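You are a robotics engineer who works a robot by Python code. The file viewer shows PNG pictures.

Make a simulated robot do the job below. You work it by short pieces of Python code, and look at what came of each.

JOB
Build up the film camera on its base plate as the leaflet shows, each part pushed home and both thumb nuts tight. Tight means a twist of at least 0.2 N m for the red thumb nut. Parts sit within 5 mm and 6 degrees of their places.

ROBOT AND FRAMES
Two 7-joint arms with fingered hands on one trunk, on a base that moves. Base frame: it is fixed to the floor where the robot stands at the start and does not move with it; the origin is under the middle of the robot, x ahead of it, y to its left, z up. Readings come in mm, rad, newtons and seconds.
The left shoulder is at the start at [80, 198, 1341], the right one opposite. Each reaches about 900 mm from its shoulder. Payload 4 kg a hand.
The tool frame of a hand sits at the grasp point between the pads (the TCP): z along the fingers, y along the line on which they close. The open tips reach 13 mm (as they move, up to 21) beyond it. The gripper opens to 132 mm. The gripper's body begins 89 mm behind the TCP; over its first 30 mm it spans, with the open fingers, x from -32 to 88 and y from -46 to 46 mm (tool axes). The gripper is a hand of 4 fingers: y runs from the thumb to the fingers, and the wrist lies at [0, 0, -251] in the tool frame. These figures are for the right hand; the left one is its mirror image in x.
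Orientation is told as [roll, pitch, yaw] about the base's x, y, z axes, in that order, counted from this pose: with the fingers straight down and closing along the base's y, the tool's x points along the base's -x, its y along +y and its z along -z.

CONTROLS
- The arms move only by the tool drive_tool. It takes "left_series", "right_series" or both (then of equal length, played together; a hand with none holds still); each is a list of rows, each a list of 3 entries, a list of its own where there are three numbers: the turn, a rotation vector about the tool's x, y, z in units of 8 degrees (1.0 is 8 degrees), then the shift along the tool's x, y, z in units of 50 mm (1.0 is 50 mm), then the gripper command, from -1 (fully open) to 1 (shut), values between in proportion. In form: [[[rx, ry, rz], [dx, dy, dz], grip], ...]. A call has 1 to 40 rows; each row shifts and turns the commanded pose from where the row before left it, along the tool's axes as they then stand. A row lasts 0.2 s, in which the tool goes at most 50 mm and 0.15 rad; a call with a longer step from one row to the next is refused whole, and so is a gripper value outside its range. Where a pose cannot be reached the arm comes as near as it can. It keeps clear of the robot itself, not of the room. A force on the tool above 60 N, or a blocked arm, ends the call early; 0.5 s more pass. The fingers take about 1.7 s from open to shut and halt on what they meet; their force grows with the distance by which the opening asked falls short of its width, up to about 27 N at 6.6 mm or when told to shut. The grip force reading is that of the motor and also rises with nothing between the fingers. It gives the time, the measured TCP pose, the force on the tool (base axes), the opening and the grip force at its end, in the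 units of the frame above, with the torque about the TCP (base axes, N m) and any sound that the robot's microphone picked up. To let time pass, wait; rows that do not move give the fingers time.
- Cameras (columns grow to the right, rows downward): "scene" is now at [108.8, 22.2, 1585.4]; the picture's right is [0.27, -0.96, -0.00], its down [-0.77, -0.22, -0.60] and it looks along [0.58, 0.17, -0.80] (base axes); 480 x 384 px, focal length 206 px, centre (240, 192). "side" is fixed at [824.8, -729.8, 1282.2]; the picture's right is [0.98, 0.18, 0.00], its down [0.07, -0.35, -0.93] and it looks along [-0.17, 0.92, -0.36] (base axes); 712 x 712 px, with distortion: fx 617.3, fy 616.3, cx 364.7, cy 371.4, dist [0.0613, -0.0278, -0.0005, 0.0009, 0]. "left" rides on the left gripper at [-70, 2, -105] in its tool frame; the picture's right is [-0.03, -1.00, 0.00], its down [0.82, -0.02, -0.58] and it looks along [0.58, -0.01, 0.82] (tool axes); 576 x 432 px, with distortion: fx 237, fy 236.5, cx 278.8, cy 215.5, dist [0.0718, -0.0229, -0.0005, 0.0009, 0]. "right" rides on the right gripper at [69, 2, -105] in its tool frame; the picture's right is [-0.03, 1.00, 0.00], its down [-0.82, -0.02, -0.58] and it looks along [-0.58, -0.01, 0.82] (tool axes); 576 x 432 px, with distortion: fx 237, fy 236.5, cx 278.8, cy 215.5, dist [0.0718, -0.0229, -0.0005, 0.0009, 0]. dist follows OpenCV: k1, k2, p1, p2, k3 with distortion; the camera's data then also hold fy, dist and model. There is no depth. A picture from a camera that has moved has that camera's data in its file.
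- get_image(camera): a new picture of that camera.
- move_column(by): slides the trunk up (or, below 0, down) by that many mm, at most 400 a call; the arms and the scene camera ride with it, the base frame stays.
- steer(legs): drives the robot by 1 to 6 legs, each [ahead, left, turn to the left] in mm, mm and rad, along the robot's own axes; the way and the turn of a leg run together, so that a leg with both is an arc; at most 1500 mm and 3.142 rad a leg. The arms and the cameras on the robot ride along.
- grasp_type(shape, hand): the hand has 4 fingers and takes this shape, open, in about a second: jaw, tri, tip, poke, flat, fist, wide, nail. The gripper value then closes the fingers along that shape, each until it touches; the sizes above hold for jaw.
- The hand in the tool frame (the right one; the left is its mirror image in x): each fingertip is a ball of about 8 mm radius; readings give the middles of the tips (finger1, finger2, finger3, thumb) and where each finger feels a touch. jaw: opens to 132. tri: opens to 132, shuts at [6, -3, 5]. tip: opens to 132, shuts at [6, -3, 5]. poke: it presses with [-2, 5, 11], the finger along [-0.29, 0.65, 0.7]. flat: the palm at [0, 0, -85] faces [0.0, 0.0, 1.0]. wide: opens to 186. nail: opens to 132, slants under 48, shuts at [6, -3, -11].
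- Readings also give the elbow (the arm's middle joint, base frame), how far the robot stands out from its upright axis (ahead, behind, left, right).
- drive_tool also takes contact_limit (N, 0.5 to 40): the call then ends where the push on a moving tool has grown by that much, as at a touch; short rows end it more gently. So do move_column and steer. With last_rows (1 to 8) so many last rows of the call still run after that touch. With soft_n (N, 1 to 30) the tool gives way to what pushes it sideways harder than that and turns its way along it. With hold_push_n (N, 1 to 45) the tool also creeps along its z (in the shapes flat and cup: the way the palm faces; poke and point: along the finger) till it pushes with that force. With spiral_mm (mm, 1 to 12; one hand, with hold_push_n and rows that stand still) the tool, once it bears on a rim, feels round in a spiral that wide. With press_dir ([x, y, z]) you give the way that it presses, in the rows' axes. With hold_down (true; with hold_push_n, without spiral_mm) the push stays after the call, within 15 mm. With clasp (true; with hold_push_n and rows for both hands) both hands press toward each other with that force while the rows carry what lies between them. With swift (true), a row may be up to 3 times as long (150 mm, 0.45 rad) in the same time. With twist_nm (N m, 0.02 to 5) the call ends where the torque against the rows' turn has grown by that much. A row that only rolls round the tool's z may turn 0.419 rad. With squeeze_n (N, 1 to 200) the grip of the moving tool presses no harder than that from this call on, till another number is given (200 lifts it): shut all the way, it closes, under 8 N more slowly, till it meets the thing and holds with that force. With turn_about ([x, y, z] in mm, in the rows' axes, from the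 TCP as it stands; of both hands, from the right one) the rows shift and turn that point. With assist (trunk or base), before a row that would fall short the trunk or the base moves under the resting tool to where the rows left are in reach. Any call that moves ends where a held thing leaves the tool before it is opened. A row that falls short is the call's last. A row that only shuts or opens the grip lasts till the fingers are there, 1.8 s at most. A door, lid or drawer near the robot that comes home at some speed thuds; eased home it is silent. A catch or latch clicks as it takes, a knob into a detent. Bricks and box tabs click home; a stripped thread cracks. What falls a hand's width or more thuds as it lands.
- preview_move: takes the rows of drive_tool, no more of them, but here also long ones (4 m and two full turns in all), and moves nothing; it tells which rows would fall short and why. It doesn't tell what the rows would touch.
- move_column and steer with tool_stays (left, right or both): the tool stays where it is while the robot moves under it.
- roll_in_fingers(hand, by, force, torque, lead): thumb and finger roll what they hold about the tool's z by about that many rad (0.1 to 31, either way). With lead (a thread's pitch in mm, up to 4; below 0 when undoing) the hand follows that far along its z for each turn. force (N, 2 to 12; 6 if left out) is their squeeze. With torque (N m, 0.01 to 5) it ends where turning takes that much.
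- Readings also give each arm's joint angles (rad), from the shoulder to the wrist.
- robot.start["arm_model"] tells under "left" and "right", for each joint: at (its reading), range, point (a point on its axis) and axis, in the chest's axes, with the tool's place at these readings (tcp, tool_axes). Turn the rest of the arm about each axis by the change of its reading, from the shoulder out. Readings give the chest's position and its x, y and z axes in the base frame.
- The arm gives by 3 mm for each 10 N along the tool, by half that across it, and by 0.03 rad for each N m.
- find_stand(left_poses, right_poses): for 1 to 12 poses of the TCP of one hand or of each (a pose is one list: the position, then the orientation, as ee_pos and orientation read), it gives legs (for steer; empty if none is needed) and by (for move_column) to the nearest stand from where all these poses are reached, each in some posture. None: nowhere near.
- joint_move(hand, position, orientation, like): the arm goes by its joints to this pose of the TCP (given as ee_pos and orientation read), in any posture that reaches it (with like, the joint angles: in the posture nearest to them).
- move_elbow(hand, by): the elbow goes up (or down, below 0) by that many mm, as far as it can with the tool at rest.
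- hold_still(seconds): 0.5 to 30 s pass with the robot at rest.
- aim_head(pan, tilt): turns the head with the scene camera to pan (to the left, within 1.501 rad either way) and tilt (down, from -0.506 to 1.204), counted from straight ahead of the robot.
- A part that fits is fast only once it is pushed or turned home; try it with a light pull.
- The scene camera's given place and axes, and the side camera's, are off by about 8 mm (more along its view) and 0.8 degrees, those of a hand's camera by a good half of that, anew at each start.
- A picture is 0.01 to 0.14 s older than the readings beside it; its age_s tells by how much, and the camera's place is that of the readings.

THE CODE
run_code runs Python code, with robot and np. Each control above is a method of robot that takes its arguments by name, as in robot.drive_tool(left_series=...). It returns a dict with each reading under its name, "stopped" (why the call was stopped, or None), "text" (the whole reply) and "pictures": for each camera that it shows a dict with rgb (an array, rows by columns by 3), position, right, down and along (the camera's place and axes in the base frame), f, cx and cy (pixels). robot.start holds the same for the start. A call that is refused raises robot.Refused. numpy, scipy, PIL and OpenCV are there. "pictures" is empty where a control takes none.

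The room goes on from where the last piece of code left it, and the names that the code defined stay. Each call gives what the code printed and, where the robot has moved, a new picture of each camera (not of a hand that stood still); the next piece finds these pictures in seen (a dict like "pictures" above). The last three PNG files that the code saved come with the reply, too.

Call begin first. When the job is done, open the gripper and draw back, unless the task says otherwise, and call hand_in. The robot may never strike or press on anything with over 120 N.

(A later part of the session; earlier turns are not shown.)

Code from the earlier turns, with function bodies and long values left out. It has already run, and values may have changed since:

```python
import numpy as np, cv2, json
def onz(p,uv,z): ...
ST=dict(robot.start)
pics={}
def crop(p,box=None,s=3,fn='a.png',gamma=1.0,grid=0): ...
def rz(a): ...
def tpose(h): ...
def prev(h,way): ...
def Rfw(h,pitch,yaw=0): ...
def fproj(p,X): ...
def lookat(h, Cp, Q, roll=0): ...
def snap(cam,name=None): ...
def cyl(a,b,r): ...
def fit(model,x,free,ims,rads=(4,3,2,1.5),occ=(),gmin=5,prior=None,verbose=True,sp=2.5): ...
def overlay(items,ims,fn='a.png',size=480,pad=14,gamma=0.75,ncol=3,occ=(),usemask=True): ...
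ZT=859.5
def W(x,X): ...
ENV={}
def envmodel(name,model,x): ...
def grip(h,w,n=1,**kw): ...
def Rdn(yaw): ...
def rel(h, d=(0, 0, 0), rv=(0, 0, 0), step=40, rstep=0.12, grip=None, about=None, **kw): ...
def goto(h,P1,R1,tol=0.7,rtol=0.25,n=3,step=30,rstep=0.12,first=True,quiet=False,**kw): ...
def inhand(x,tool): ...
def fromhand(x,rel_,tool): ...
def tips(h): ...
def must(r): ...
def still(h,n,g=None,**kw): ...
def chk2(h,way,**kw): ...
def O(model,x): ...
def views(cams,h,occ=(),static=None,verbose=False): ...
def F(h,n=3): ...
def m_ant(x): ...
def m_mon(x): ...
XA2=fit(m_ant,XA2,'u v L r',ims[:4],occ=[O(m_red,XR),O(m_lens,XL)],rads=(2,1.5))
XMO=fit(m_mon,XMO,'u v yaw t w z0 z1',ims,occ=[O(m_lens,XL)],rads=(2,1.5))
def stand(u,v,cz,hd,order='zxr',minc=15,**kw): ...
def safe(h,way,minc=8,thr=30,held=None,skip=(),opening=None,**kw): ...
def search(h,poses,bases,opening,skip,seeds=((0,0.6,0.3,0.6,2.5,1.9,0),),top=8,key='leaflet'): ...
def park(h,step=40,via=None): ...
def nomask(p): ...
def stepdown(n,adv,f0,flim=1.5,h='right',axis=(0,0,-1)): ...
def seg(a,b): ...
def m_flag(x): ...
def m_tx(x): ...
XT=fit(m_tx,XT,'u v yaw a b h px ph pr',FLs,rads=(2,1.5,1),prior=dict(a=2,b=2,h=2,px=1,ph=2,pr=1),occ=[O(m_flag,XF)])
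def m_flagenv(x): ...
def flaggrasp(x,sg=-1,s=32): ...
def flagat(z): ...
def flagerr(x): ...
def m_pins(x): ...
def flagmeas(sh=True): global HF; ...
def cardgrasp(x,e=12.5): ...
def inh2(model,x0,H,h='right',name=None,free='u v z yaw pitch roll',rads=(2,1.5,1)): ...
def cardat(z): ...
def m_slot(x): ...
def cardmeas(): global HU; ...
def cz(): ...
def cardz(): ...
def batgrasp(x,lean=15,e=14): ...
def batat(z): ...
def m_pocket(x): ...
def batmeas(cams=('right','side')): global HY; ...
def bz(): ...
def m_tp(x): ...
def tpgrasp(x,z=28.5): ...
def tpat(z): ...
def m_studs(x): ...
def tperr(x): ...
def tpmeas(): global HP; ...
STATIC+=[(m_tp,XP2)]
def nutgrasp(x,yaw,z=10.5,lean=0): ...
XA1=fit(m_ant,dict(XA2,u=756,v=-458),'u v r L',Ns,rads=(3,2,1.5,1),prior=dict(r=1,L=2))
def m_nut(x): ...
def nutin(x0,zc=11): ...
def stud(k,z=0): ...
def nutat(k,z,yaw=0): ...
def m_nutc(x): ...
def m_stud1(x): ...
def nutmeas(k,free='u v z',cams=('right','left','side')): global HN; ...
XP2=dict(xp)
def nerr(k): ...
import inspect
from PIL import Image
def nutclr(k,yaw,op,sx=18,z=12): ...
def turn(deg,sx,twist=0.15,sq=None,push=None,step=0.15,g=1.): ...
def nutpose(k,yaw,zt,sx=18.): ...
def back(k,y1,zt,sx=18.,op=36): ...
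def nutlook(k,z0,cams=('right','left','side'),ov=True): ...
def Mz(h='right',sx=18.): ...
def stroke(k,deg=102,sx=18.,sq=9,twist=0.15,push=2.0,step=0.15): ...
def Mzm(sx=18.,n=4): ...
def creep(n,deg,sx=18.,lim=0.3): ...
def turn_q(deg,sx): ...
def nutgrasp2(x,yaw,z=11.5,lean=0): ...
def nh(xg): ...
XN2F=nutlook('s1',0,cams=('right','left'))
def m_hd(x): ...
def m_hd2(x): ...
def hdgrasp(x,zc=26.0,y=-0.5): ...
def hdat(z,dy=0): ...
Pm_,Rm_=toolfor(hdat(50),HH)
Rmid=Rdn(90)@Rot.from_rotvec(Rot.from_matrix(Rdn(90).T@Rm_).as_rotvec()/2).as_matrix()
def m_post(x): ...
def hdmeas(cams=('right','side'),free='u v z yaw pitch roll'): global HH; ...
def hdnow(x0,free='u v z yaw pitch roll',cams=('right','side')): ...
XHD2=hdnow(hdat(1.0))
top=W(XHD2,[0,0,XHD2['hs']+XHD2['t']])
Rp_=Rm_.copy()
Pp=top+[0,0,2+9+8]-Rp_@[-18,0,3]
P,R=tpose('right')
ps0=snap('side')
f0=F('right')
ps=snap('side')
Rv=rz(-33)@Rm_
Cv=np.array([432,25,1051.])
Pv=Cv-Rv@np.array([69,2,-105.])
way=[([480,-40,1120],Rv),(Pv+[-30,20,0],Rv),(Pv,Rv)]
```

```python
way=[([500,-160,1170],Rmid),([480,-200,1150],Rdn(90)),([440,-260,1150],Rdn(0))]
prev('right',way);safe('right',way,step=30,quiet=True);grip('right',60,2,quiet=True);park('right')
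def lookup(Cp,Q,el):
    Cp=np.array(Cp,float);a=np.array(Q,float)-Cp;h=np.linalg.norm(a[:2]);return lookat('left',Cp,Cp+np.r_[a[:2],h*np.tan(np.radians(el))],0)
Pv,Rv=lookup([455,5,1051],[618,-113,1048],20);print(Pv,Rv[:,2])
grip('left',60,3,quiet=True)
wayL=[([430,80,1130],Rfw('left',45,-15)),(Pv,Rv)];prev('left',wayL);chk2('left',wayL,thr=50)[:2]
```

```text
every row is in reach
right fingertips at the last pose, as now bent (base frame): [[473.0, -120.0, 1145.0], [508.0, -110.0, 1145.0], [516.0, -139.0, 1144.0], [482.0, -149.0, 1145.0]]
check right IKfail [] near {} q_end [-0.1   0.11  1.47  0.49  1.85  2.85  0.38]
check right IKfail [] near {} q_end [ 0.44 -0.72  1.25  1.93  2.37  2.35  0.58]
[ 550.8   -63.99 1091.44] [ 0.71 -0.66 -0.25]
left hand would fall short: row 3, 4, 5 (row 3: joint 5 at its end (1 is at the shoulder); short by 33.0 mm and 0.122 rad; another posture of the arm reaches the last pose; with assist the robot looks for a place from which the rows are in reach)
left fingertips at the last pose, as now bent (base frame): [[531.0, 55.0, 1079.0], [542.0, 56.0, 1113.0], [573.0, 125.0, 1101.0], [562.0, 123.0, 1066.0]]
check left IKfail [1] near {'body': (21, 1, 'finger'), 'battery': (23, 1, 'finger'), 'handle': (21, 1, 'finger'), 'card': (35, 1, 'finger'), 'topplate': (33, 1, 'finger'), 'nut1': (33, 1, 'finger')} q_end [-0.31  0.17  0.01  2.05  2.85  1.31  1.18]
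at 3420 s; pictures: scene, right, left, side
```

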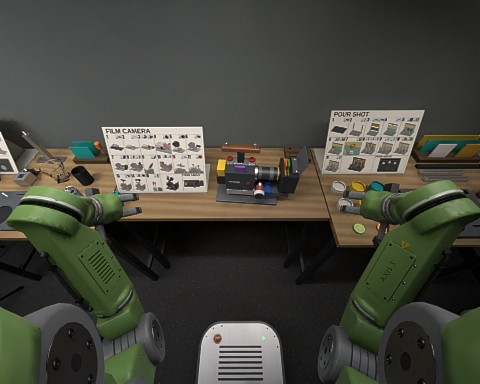

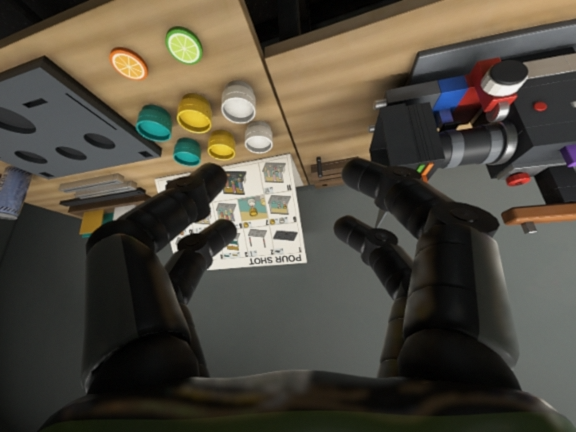

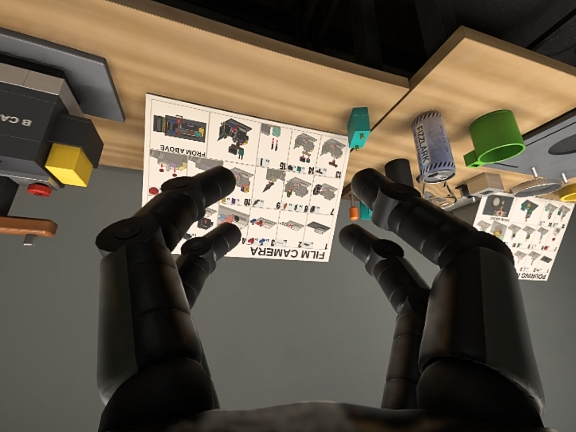

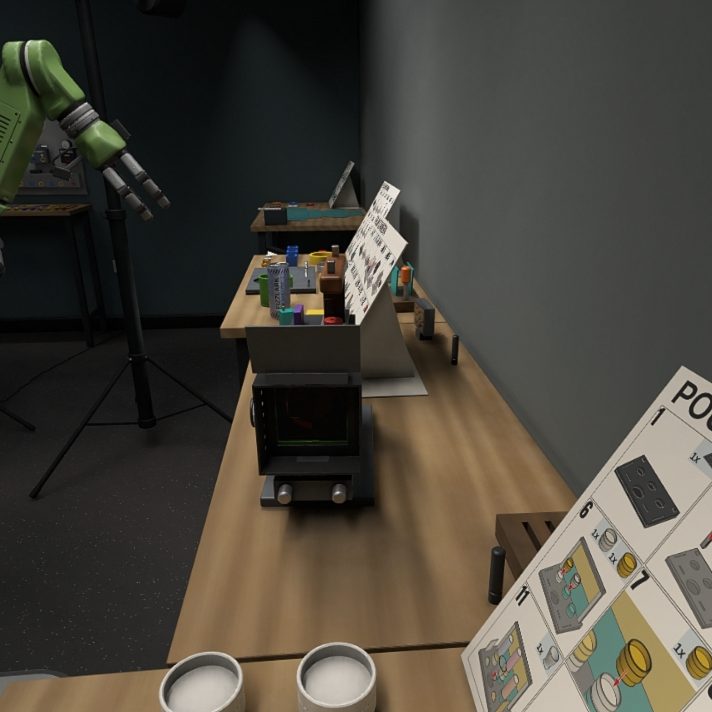

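```python
best_=None
for Cp,el in (([440,10,1051],10),([435,15,1051],5),([425,20,1051],0),([410,25,1051],0)):
    Pv,Rv=lookup(Cp,[618,-113,1048],el);wayL=[([430,80,1130],Rfw('left',45,-15)),(Pv,Rv)]
    r=prev('left',wayL);f_,w,qs=chk2('left',wayL,thr=40)
    if 'every row' in r['text'] and not f_ and min([v[0] for v in w.values()]+[99])>12: best_=wayL;break
if best_:
    safe('left',best_,step=25);still('left',2,quiet=True);p=snap('left','HDgap')
    uv=fproj(p,np.array([W(XP2,[0,0,8])]))[0];print(uv)
    c=crop(p,(uv[0]-45,uv[1]-25,uv[0]+45,uv[1]+45),14,None,gamma=0.6);Image.fromarray(c[::-1,::-1]).save('a.png')
```

```text
left hand would fall short: row 3, 4 (row 3: joint 5 at its end (1 is at the shoulder); short by 56.0 mm and 0.14 rad; another posture of the arm reaches the last pose; with assist the robot looks for a place from which the rows are in reach)
left fingertips at the last pose, as now bent (base frame): [[520.0, 57.0, 1057.0], [536.0, 56.0, 1090.0], [563.0, 126.0, 1078.0], [547.0, 127.0, 1046.0]]
check left IKfail [1] near {'body': (11, 1, 'finger'), 'battery': (12, 1, 'finger'), 'card': (36, 1, 'finger'), 'topplate': (39, 1, 'finger'), 'nut1': (36, 1, 'finger'), 'handle': (37, 1, 'finger')} q_end [-0.22  0.29 -0.08  2.09  2.85  1.64  0.93]
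left hand would fall short: row 3, 4 (row 3: joint 5 at its end (1 is at the shoulder); short by 53.0 mm and 0.14 rad; another posture of the arm reaches the last pose; with assist the robot looks for a place from which the rows are in reach)
left fingertips at the last pose, as now bent (base frame): [[514.0, 60.0, 1047.0], [532.0, 58.0, 1078.0], [559.0, 128.0, 1066.0], [540.0, 130.0, 1035.0]]
check left IKfail [1] near {'battery': (16, 1, 'finger'), 'body': (15, 1, 'finger'), 'card': (33, 1, 'finger'), 'topplate': (37, 1, 'finger'), 'nut1': (37, 1, 'finger')} q_end [-0.18  0.46 -0.36  2.19  2.85  1.75  0.84]
left hand would fall short: row 3, 4 (row 3: joint 5 at its end (1 is at the shoulder); short by 42.0 mm and 0.087 rad; another posture of the arm reaches the last pose; with assist the robot looks for a place from which the rows are in reach)
left fingertips at the last pose, as now bent (base frame): [[503.0, 63.0, 1036.0], [524.0, 60.0, 1065.0], [548.0, 131.0, 1054.0], [527.0, 134.0, 1025.0]]
check left IKfail [1] near {'battery': (16, 1, 'finger'), 'body': (18, 1, 'finger'), 'card': (39, 1, 'finger')} q_end [-0.15  0.3  -0.05  2.    2.85  1.81  0.77]
left hand would fall short: row 3, 4 (row 3: joint 5 at its end (1 is at the shoulder); short by 39.0 mm and 0.087 rad; another posture of the arm reaches the last pose; with assist the robot looks for a place from which the rows are in reach)
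left fingertips at the last pose, as now bent (base frame): [[488.0, 65.0, 1036.0], [509.0, 63.0, 1065.0], [533.0, 134.0, 1054.0], [512.0, 137.0, 1025.0]]
check left IKfail [1] near {'body': (27, 1, 'finger'), 'battery': (28, 1, 'finger')} q_end [-0.14  0.25 -0.03  2.04  2.85  1.81  0.78]
at 3420 s; pictures: scene, side
```

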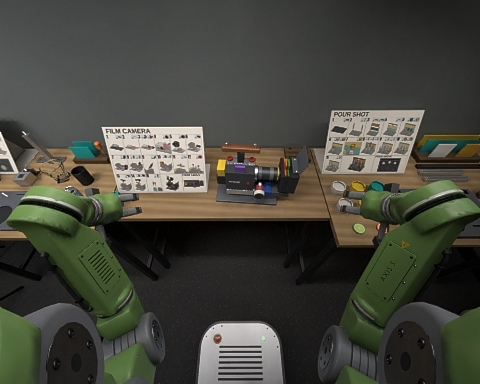

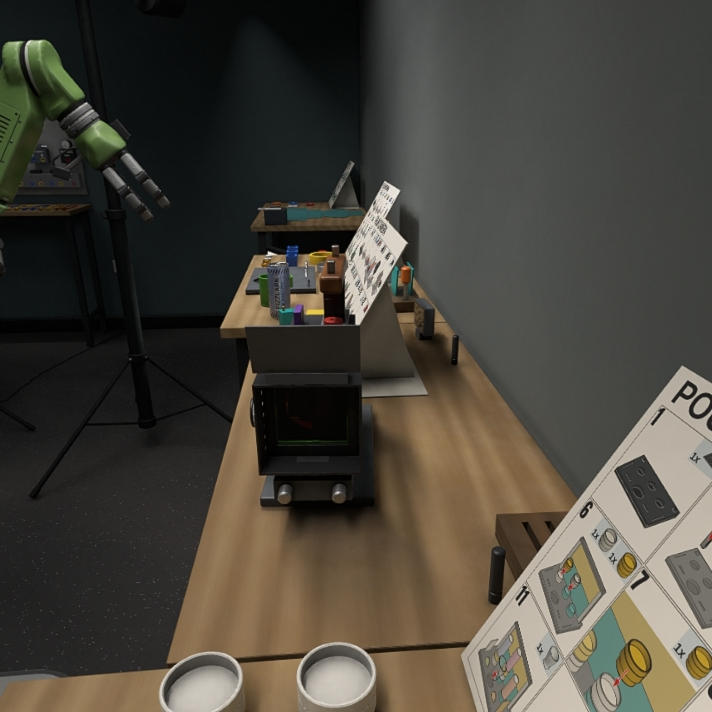

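```python
stand(-40,50,1423,0,'x')
best_=None
for Cp,el in (([440,10,1051],10),([435,15,1051],5),([425,20,1051],0),([410,25,1051],0)):
    Pv,Rv=lookup(Cp,[618,-113,1048],el);wayL=[([420,220,1130],Rfw('left',45,-15)),(Pv+[-30,30,10],Rv),(Pv,Rv)]
    r=prev('left',wayL);f_,w,qs=chk2('left',wayL,thr=40)
    if 'every row' in r['text'] and not f_ and min([v[0] for v in w.values()]+[99])>12: best_=wayL;break
if best_:
    safe('left',best_,step=25);still('left',2,quiet=True);p=snap('left','HDgap')
    uv=fproj(p,np.array([W(XP2,[0,0,8])]))[0];print(uv)
    c=crop(p,(uv[0]-45,uv[1]-25,uv[0]+45,uv[1]+45),14,None,gamma=0.6);Image.fromarray(c[::-1,::-1]).save('a.png')
```

```text
base check {}
stand (array([-41.24,  44.63,   0.  ]), np.float64(0.2864788975654087)) 1417.1
left hand would fall short: row 4, 5, 6 (row 4: joint 5 at its end (1 is at the shoulder); short by 63.0 mm and 0.122 rad; another posture of the arm reaches the last pose; with assist the robot looks for a place from which the rows are in reach)
left fingertips at the last pose, as now bent (base frame): [[520.0, 53.0, 1058.0], [536.0, 53.0, 1090.0], [563.0, 123.0, 1079.0], [547.0, 124.0, 1046.0]]
check left IKfail [1, 2] near {'body': (11, 2, 'finger'), 'battery': (12, 2, 'finger'), 'card': (36, 2, 'finger'), 'topplate': (39, 2, 'finger'), 'nut1': (36, 2, 'finger'), 'handle': (37, 2, 'finger')} q_end [-0.57  0.15 -0.07  1.98  2.85  1.14  1.35]
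left hand would fall short: row 4, 5, 6 (row 4: joint 5 at its end (1 is at the shoulder); short by 42.0 mm and 0.07 rad; another posture of the arm reaches the last pose; with assist the robot looks for a place from which the rows are in reach)
left fingertips at the last pose, as now bent (base frame): [[513.0, 56.0, 1047.0], [532.0, 54.0, 1078.0], [558.0, 125.0, 1067.0], [540.0, 127.0, 1036.0]]
check left IKfail [1, 2] near {'battery': (16, 2, 'finger'), 'body': (15, 2, 'finger'), 'card': (33, 2, 'finger'), 'topplate': (37, 2, 'finger'), 'nut1': (37, 2, 'finger')} q_end [-0.54  0.18 -0.07  1.99  2.85  1.29  1.26]
left hand would fall short: row 5, 6 (row 5: joint 3, 5 at its end (1 is at the shoulder); short by 86.0 mm and 0.157 rad; another posture of the arm reaches the last pose; with assist the robot looks for a place from which the rows are in reach)
left fingertips at the last pose, as now bent (base frame): [[502.0, 59.0, 1037.0], [523.0, 56.0, 1066.0], [548.0, 127.0, 1055.0], [527.0, 130.0, 1026.0]]
check left IKfail [1, 2] near {'battery': (16, 2, 'finger'), 'body': (18, 2, 'finger'), 'card': (39, 2, 'finger')} q_end [-0.52  0.18 -0.05  1.97  2.85  1.39  1.19]
left hand would fall short: row 5, 6 (row 5: joint 3, 4, 5 at its end (1 is at the shoulder); short by 73.0 mm and 0.14 rad; another posture of the arm reaches the last pose; with assist the robot looks for a place from which the rows are in reach)
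left fingertips at the last pose, as now bent (base frame): [[488.0, 62.0, 1036.0], [509.0, 59.0, 1066.0], [533.0, 131.0, 1055.0], [512.0, 133.0, 1026.0]]
check left IKfail [1, 2] near {'battery': (28, 2, 'finger'), 'body': (27, 2, 'finger')} q_end [-0.52  0.29 -0.36  2.17  2.85  1.38  1.2 ]
at 3422 s; pictures: scene, right, left, side
```

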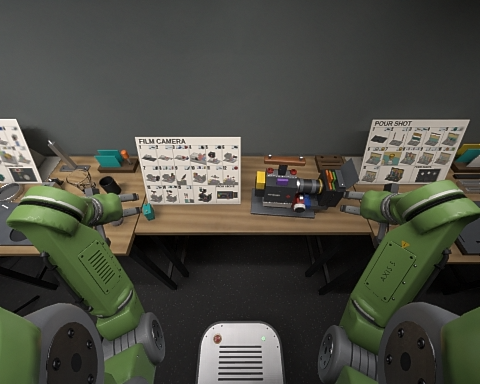

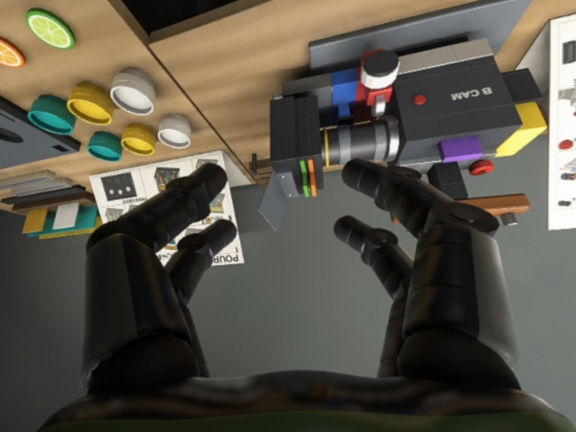

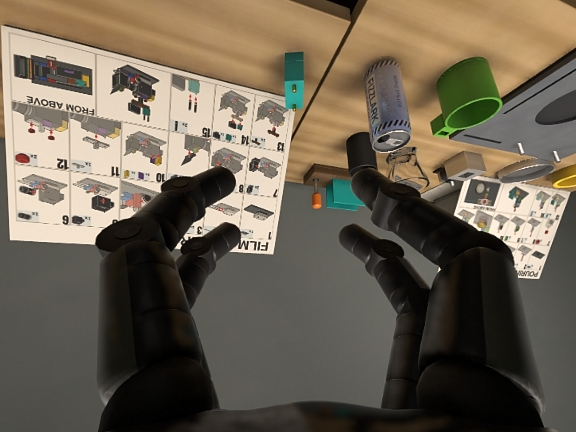

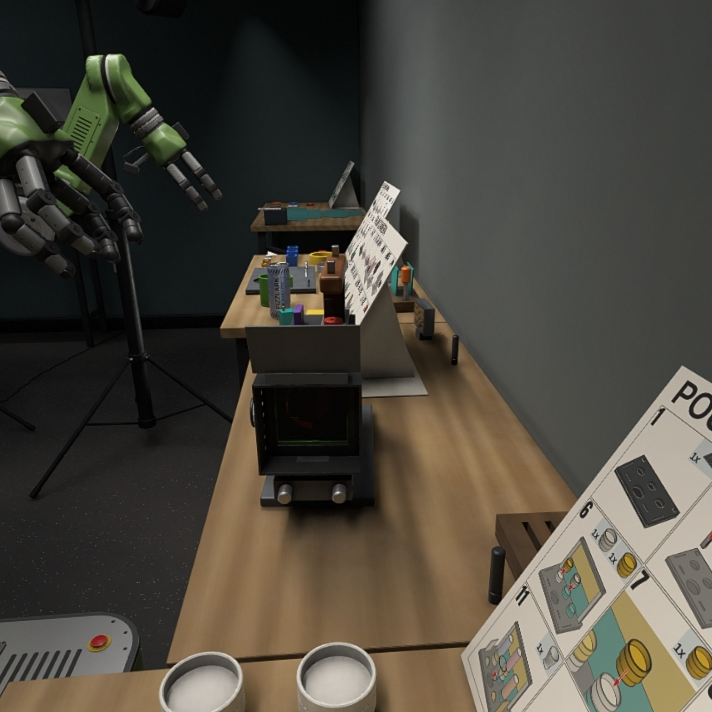

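```python
best_=None
import io,contextlib
def quiet_call(f,*a,**k):
    b=io.StringIO()
    with contextlib.redirect_stdout(b): r=f(*a,**k)
    return r
for Cp in ([430,18,1051],[412,28,1051]):
  for roll in (20,-20,35,-35):
    Pv,Rv=lookat('left',Cp,[618,-113,1062],roll);wayL=[([420,220,1130],Rfw('left',45,-15)),(Pv+[-30,30,10],Rv),(Pv,Rv)]
    r=quiet_call(prev,'left',wayL);f_,w,qs=quiet_call(chk2,'left',wayL,thr=40);ok='every row' in r['text'];print(Cp,roll,ok,f_,{k:v[0] for k,v in w.items()})
    if ok and not f_ and min([v[0] for v in w.values()]+[99])>12 and best_ is None: best_=wayL
if best_:
    safe('left',best_,step=25);still('left',2,quiet=True);p=snap('left','HDgap')
    uv=fproj(p,np.array([W(XP2,[0,0,8])]))[0];print(uv)
    c=crop(p,(uv[0]-45,uv[1]-30,uv[0]+45,uv[1]+45),14,None,gamma=0.6);Image.fromarray(c[::-1,::-1]).save('a.png')
```

```text
[430, 18, 1051] 20 True [] {'body': 25, 'battery': 20, 'card': 36}
[430, 18, 1051] -20 False [1, 2] {'body': 11, 'battery': 8, 'card': 37, 'topplate': 37}
[430, 18, 1051] 35 True [] {'body': 28, 'battery': 25, 'card': 36}
[430, 18, 1051] -35 False [1, 2] {'battery': 5, 'body': 6, 'card': 37, 'topplate': 37}
[412, 28, 1051] 20 True [] {'body': 38, 'battery': 38}
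[412, 28, 1051] -20 False [1, 2] {'body': 23, 'battery': 23}
[412, 28, 1051] 35 True [] {}
[412, 28, 1051] -35 False [1, 2] {'body': 20, 'battery': 23}
check left IKfail [] near {'body': (25, 2, 'finger'), 'battery': (20, 2, 'finger')} q_end [-0.58  0.07  0.08  1.86  2.73  1.18  1.11]
left T-pos [ 531.85  -53.82 1052.9 ] ori [-20.86  55.63 127.54] F [-0.21 -0.36 -0.1 ] M [-0.    0.03 -0.05] open 59.8 gf 0.2 q [-0.58  0.02  0.18  1.8   2.73  1.16  1.11] 
[284.77 203.32]
at 3428 s; pictures: scene, left, side, a.png
```

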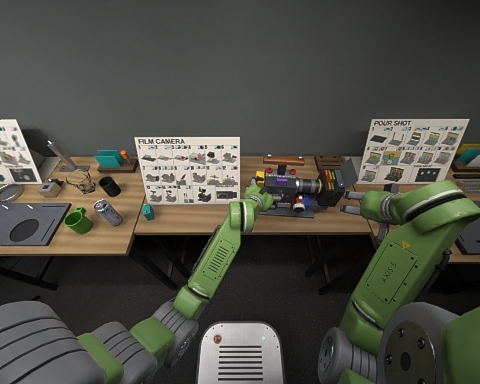

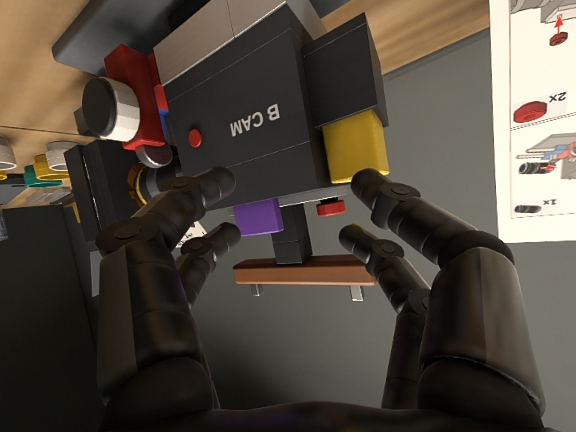

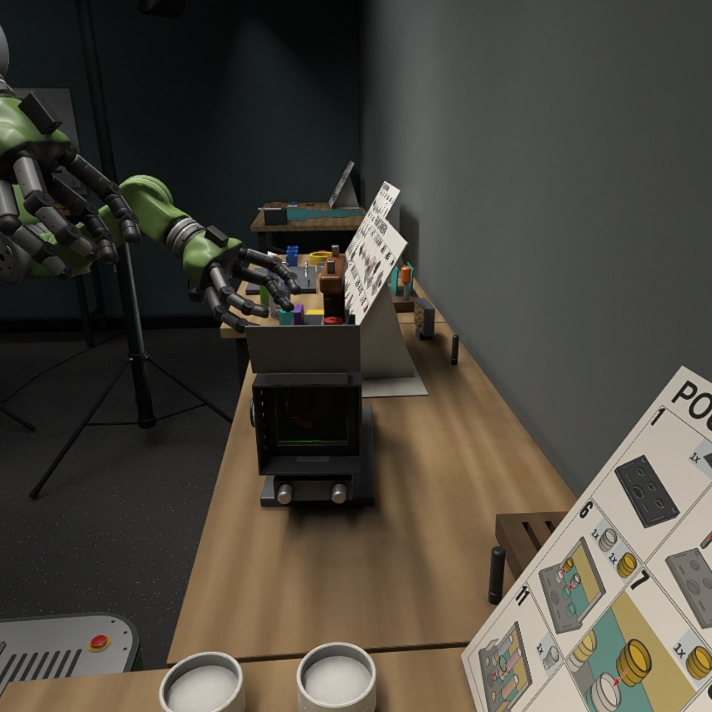

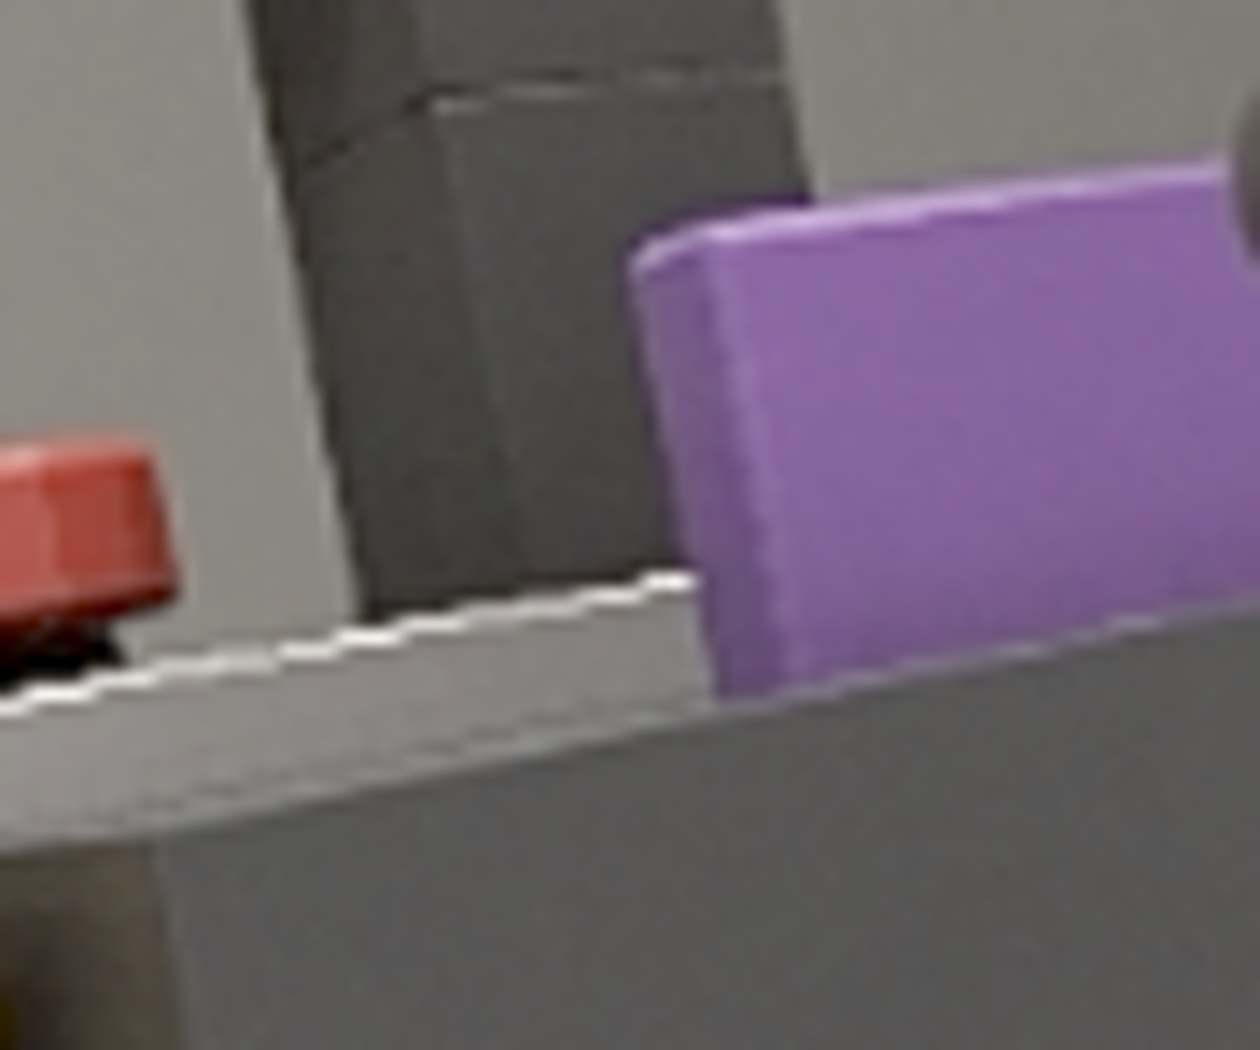

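```python
ims,oc=views(['left','side'],'left',occ=[O(m_hd,XHD2)])
x=dict(XHD2,z=XP2['z']+8,t=20.5,hs=56.5,w=13,pitch=0,roll=0)
x=fit(m_hd,x,'u v yaw hs t ph p0 p1 p q w pitch roll',ims,occ=oc[:1]+[O(m_nutc,XN2F)],rads=(2,1.5,1),prior=dict(u=1,v=1,yaw=1,pitch=0.5,roll=0.5,hs=1,t=1.5,ph=1.5,p0=1,p1=1,p=.7,q=.7,w=1))
overlay([(m_hd,x)],ims,size=800,pad=8,occ=oc[:1]);XHD2=x;envmodel('handle',m_hd,XHD2);STATIC.append((m_hd,XHD2))
def hpin(k,z=0): return W(XHD2,[XHD2[k],0,XHD2['hs']+XHD2['t']+z])
print(hpin('p0'),hpin('p1'))
park('left',via=[best_[1],best_[0]]);print(XT,XMO,XA1,XA2,sep='\n');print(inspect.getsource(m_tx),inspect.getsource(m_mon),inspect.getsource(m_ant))
```

```text
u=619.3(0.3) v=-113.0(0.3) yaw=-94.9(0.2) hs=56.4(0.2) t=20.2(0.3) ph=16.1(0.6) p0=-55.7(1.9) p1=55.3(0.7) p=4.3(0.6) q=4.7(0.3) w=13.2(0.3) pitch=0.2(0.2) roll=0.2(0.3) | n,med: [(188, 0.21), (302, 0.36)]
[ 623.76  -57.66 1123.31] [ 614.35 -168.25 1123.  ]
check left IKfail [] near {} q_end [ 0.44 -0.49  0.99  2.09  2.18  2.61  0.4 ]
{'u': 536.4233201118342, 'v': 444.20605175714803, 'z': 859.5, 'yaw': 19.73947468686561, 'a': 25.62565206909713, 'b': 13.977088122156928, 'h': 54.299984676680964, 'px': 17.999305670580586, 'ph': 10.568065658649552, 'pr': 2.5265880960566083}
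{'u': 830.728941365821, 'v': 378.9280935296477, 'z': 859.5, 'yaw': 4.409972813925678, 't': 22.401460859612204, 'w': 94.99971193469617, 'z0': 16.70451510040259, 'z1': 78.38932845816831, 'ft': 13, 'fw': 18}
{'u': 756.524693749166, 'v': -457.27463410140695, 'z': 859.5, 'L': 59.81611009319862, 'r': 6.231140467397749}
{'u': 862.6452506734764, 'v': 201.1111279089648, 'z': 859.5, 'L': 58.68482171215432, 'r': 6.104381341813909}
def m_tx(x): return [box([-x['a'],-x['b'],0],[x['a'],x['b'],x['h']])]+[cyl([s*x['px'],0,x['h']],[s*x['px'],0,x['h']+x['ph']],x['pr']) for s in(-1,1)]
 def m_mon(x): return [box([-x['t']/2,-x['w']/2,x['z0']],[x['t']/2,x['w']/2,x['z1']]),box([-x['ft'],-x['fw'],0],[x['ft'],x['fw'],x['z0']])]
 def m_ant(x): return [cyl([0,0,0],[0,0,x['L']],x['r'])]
at 3432 s; pictures: scene, left, side, a.png
```

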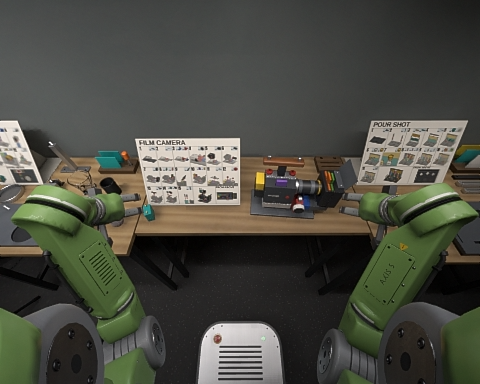

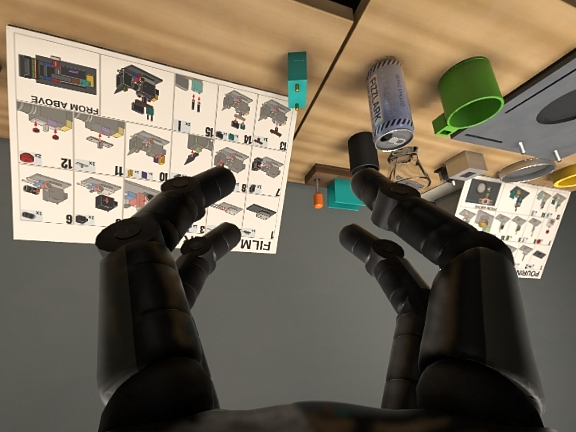

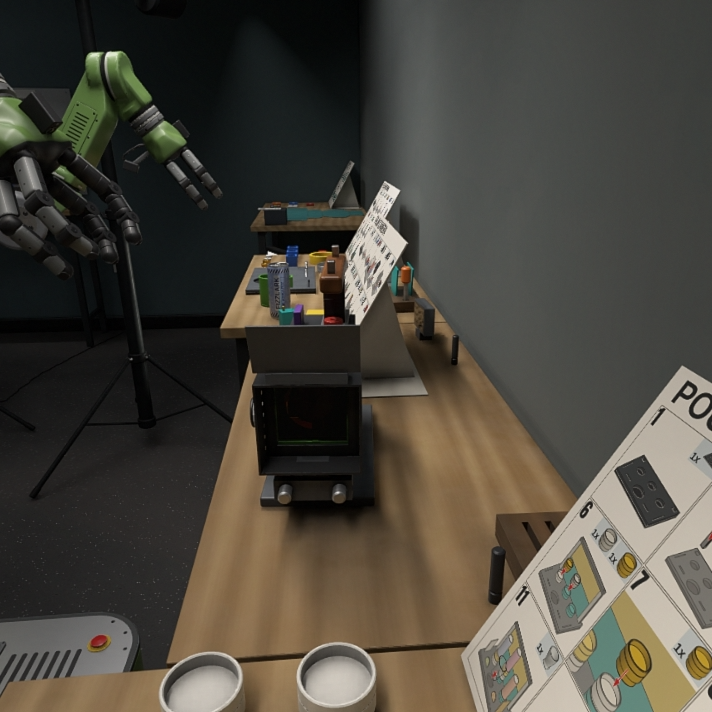

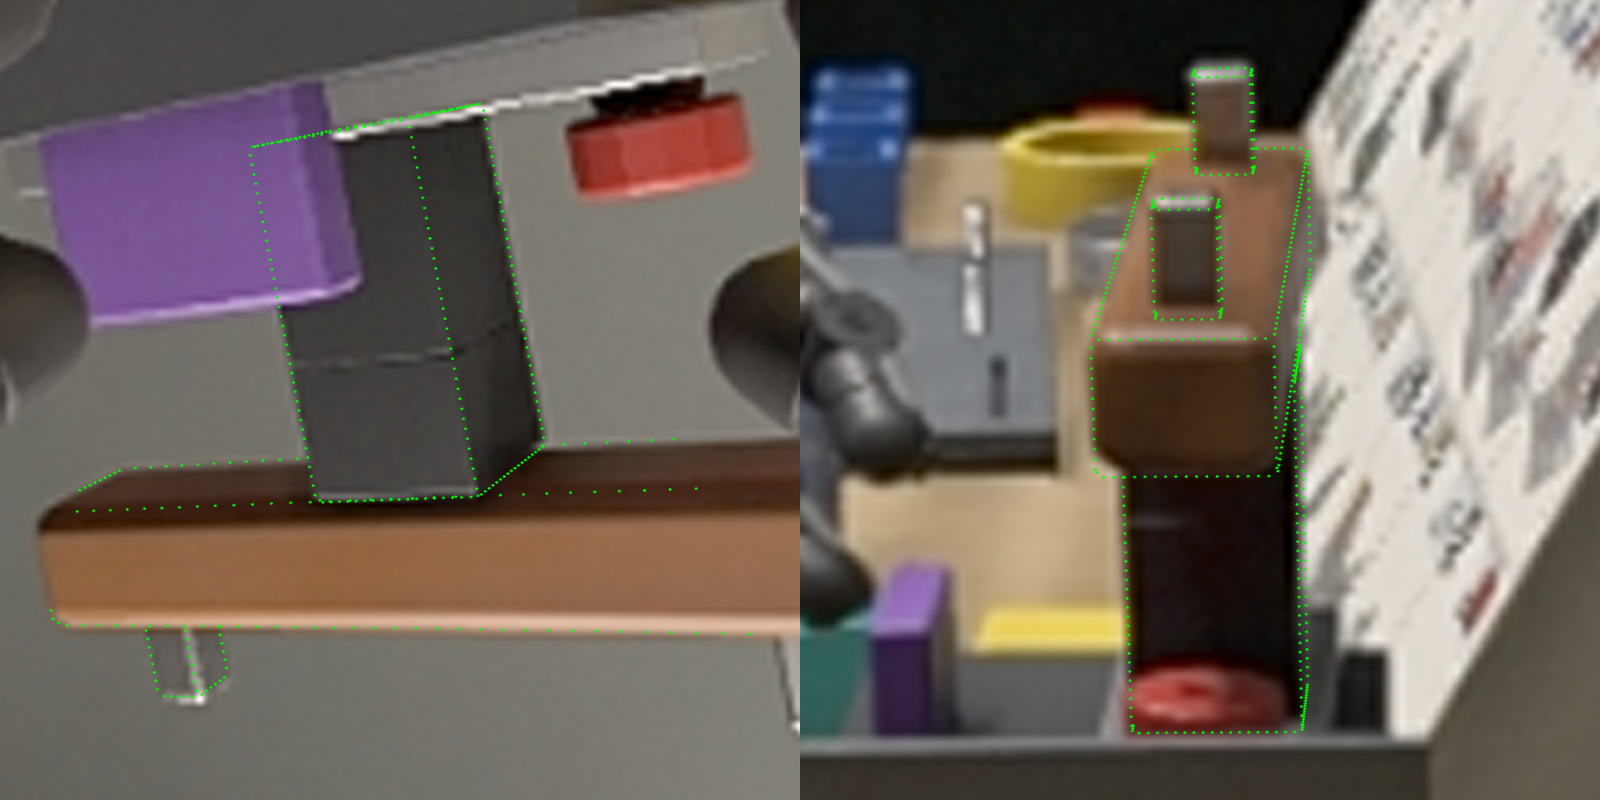

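```python
def txgrasp(x,z=38,flip=0):
    R=Rdn(x['yaw']+flip);return W(x,[0,0,z])-R@[0,0,5],R
Pg,Rg=txgrasp(XT)
o=search('right',[(Pg+[0,0,120],Rg),(Pg,Rg)],[(u,v,cz,0) for u in(-90,-45) for v in(400,480,560) for cz in(1420,)],52,('table','tx'),key='leaflet',top=6)
stand(-60,480,1423,0,'x')
grip('right',52,2,quiet=True)
way=[([470,300,1100],Rdn(0)),(Pg+[-20,0,150],Rg)]
prev('right',way);safe('right',way,step=30);still('right',2,quiet=True);snap('right','TX0')
safe('right',[(Pg+[0,0,70],Rg)],step=20);still('right',2,quiet=True);snap('right','TX1')
x=fit(m_tx,XT,'u v yaw',['TX0','TX1'],rads=(4,3,2,1.5));overlay([(m_tx,x)],['TX0','TX1'],size=700)
```

```text
(-90, 560, 1420, 0) {'tableL': 32, 'leaflet': 28, 'leafletfoot': 31} 0.31 [-0.15  0.53  0.55  0.76  2.28  2.33  0.52] [-0.15  0.65  0.18  0.7   2.55  1.86  0.78]
(-45, 400, 1420, 0) {'tableL': 32, 'leaflet': 28, 'leafletfoot': 31} 0.31 [-0.45  0.57  0.49  0.78  2.28  2.33  0.82] [-0.45  0.69  0.13  0.7   2.56  1.85  1.09]
(-45, 480, 1420, 0) {'tableL': 32, 'leaflet': 28, 'leafletfoot': 31} 0.37 [-0.32  0.4   0.64  0.86  2.21  2.43  0.61] [-0.32  0.5   0.27  0.85  2.49  1.97  0.89]
(-45, 560, 1420, 0) {'tableL': 32, 'leaflet': 28, 'leafletfoot': 31} 0.38 [-0.17  0.29  0.73  0.9   2.17  2.48  0.42] [-0.17  0.39  0.34  0.93  2.46  2.03  0.71]
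(-90, 480, 1420, 0) {'tableL': 32, 'leaflet': 28, 'leafletfoot': 31} 0.27 [-0.29  0.64  0.45  0.71  2.33  2.26  0.7 ] [-0.29  0.8   0.07  0.59  2.6   1.76  0.97]
base check {}
stand (array([-59.81, 483.48,   0.  ]), np.float64(0.2864788975654087)) 1424.6
every row is in reach
right fingertips at the last pose, as now bent (base frame): [[341.0, 586.0, 1048.0], [371.0, 607.0, 1048.0], [410.0, 551.0, 1048.0], [381.0, 530.0, 1048.0]]
check right IKfail [] near {} q_end [-0.29  0.29  0.94  0.66  2.21  2.43  0.59]
right T-pos [ 517.72  446.15 1051.9 ] ori [-0.06  0.06 19.94] F [-0.27  0.49  0.1 ] M [-0.   -0.01 -0.01] open 52.7 gf 0.1 q [-0.29  0.28  0.96  0.63  2.23  2.4   0.62] 
check right IKfail [] near {} q_end [-0.28  0.4   0.65  0.64  2.43  2.09  0.8 ]
right T-pos [537.14 442.06 971.5 ] ori [-0.11 -0.06 19.48] F [-0.23 -0.45 -0.9 ] M [-0.    0.02 -0.03] open 52.7 gf 0.0 q [-0.28  0.4   0.65  0.66  2.42  2.1   0.8 ] 
u=536.9(0.1) v=443.6(0.1) yaw=20.0(0.3) | n,med: [(174, 0.23), (171, 0.25)]
at 3442 s; pictures: scene, right, left, side, a.png
```

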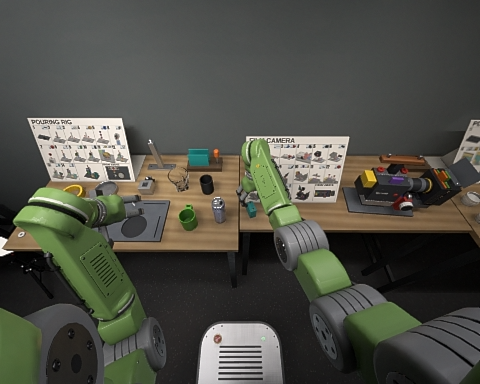

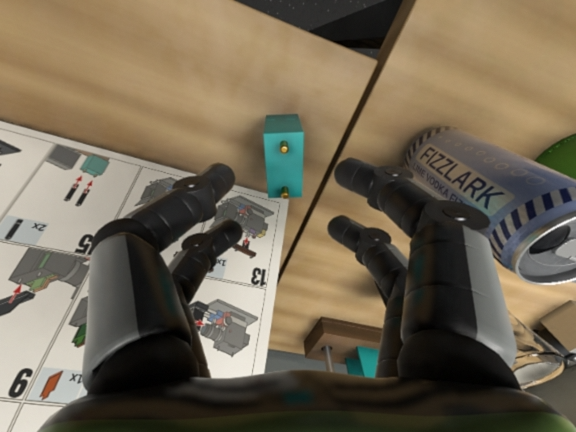

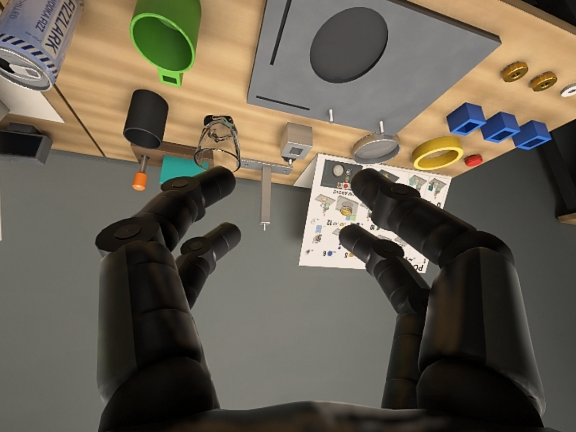

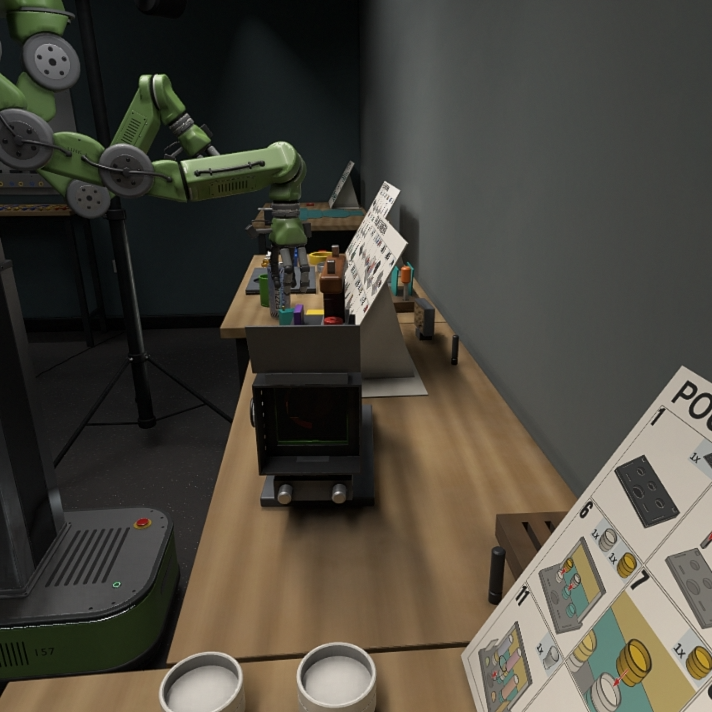

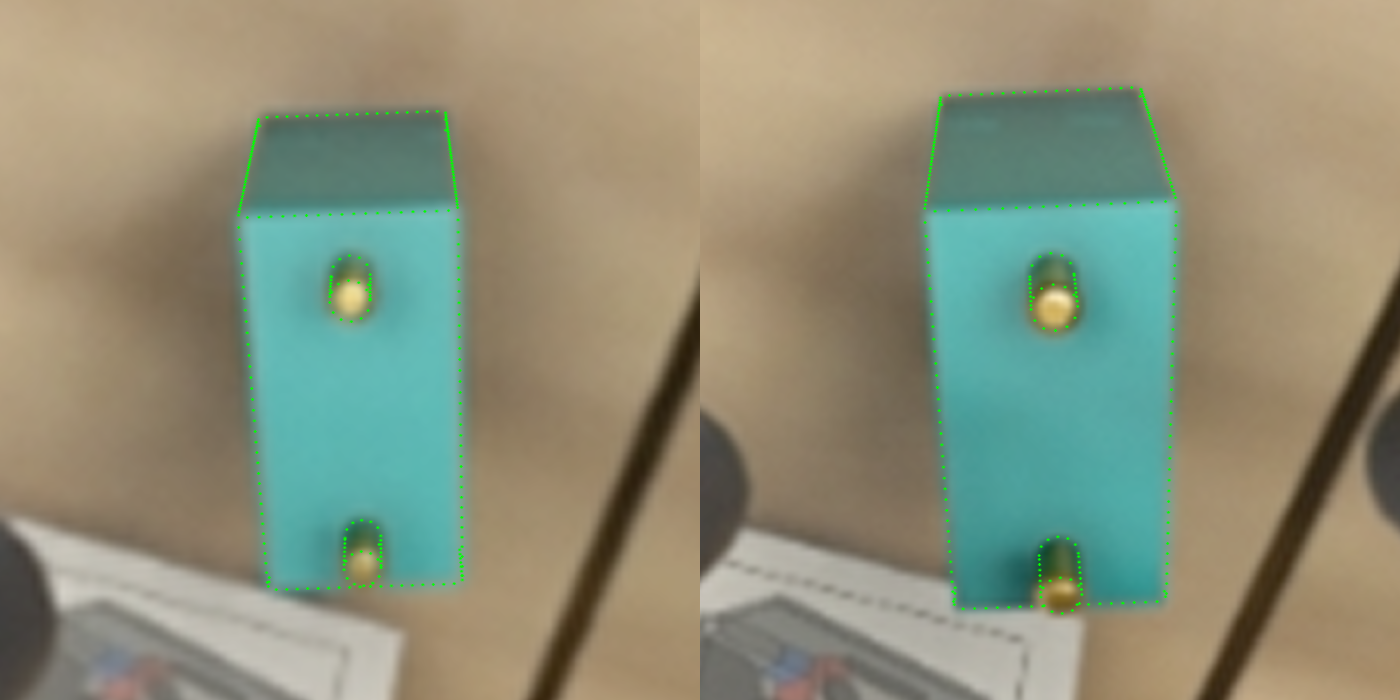

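```python
XT=x;envmodel('tx',m_tx,XT);Pg,Rg=txgrasp(XT,36)
f_,w,qs=chk2('right',[(Pg,Rg)],thr=70,skip=('table','tx'));print(ENV['canL'])
p=pics['TX1']
def m_can(x): return [cyl([0,0,0],[0,0,x['L']],x['r'])]
lo,hi=ENV['canL'][0][2:];c=ENV['canL'][0][0]+ENV['canL'][0][1]@((lo+hi)/2);xc=dict(u=c[0],v=c[1],z=ZT,L=125,r=30)
overlay([(m_can,xc)],['TX0','TX1'],size=600,fn='b.png')
```

```text
check right IKfail [] near {'canL': (45, 0, 'finger'), 'leaflet': (27, 0, 'finger'), 'leafletrib': (56, 0, 'finger'), 'leafletfoot': (29, 0, 'finger'), 'tableL': (30, 0, 'finger'), 'apron': (57, 0, 'finger'), 'legL': (57, 0, 'finger')} q_end [-0.28  0.49  0.42  0.6   2.57  1.83  0.94]
[(array([0., 0., 0.]), array([[1., 0., 0.],
       [0., 1., 0.],
       [0., 0., 1.]]), array([470. , 560. , 859.5]), array([600., 760., 990.]))]
at 3442 s; pictures: b.png
```

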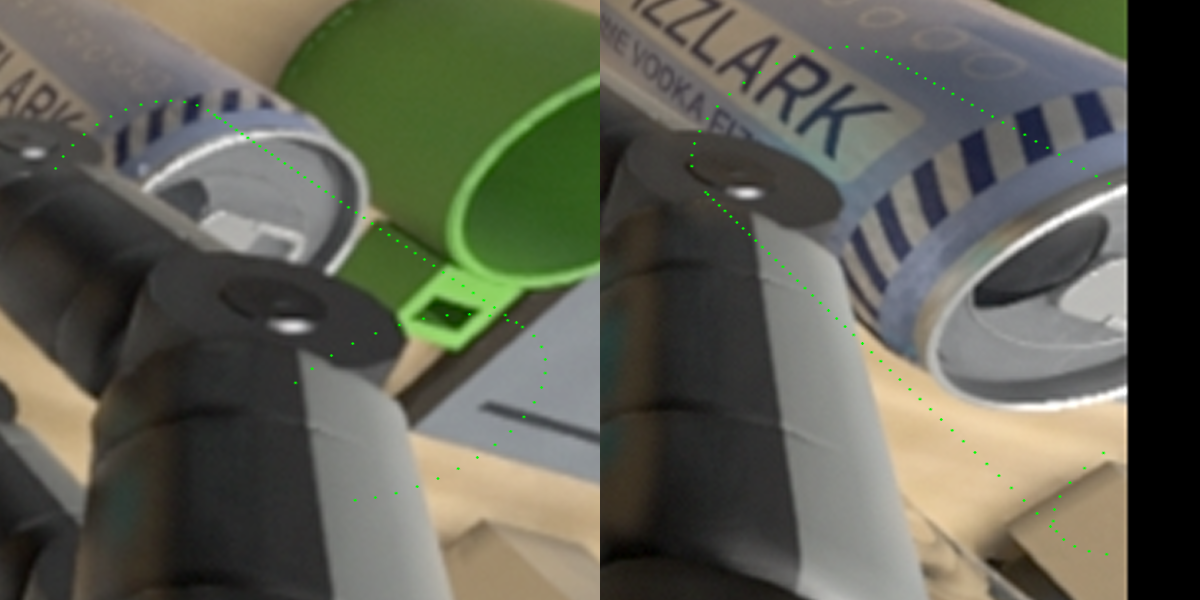

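```python
p=pics['TX1'];a_=onz(p,(404,160),ZT);b_=onz(p,(440,127),ZT);print(a_,b_)
if min(a_[1],b_[1])>550:
    f0=F('right');goto('right',Pg+[0,0,30],Rg,step=10);goto('right',Pg,Rg,step=5,contact_limit=4);print(F('right')-f0)
    p=nomask(snap('right'));x=fit(m_tx,XT,'u v yaw',[p],rads=(2,1.5,1));HT=inhand(x,p['tool']);print(HT[0])
    grip('right',None,4,squeeze_n=16);tips('right');print(F('right')-f0)
    must(rel('right',[0,0,15],step=5,quiet=True));print(F('right')-f0);must(rel('right',[-10,-10,40],step=10));tips('right')
    HT=inh2(m_tx,XT,HT);print(HT);p=snap('right');overlay([(m_tx,fromhand(XT,HT,p['tool']))],[nomask(p)],size=700)
```

```text
[517.45 561.62 859.5 ] [482.07 572.99 859.5 ]
right at [536.83 443.98 930.87] err [ 0.07 -0.42 -0.37] [0.07 0.05 0.08] F [-0.59  0.48 -0.3 ] q [-0.28  0.45  0.52  0.64  2.5   1.95  0.88] chestz 1428.4
right at [537.12 443.82 900.93] err [-0.22 -0.26 -0.43] [0.01 0.16 0.31] F [-1.32 -0.98 -0.4 ] q [-0.28  0.48  0.42  0.62  2.56  1.84  0.94] chestz 1428.4
[ 0.59 -0.09  0.61]
u=538.0(0.1) v=443.7(0.1) yaw=19.7(0.3) | n,med: [(164, 0.39)]
[-0.61 -0.26 41.43]
right T-pos [534.91 442.28 899.6 ] ori [-0.06 -0.06 19.6 ] F [0.15 0.89 0.2 ] M [0.01 0.03 0.  ] open 21.3 gf 16.1 q [-0.28  0.48  0.42  0.62  2.56  1.84  0.94] 
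tips [[17.6, 19.5, 5.4], [-18.1, 19.0, 4.9], [-18.3, -19.2, 4.3], [17.9, -17.6, 5.5]] touch [[19.3, 15.3, 4.6], [-18.4, 14.9, 5.1], [-19.8, -14.6, 4.8], [18.6, -12.9, 5.0]]
[ 0.52 -0.25  0.55]
[ 0.5   0.24 -1.02]
right T-pos [525.29 432.24 956.9 ] ori [ 0.06 -0.11 19.6 ] F [-0.18  0.47 -1.1 ] M [-0.02  0.04 -0.02] open 21.3 gf 15.5 q [-0.27  0.33  0.65  0.72  2.43  2.09  0.79] 
tips [[17.6, 19.5, 5.4], [-18.1, 19.0, 4.9], [-18.3, -19.2, 4.3], [17.9, -17.6, 5.5]] touch [[19.1, 15.0, 4.6], [-17.6, 13.9, 4.7], [-19.5, -13.9, 5.2], [18.8, -13.3, 5.4]]
(array([-0.16,  0.42, 43.38]), array([[-1.  , -0.04, -0.01],
       [-0.04,  1.  , -0.01],
       [ 0.01, -0.01, -1.  ]]))
at 3459 s; pictures: scene, right, side, a.png
```

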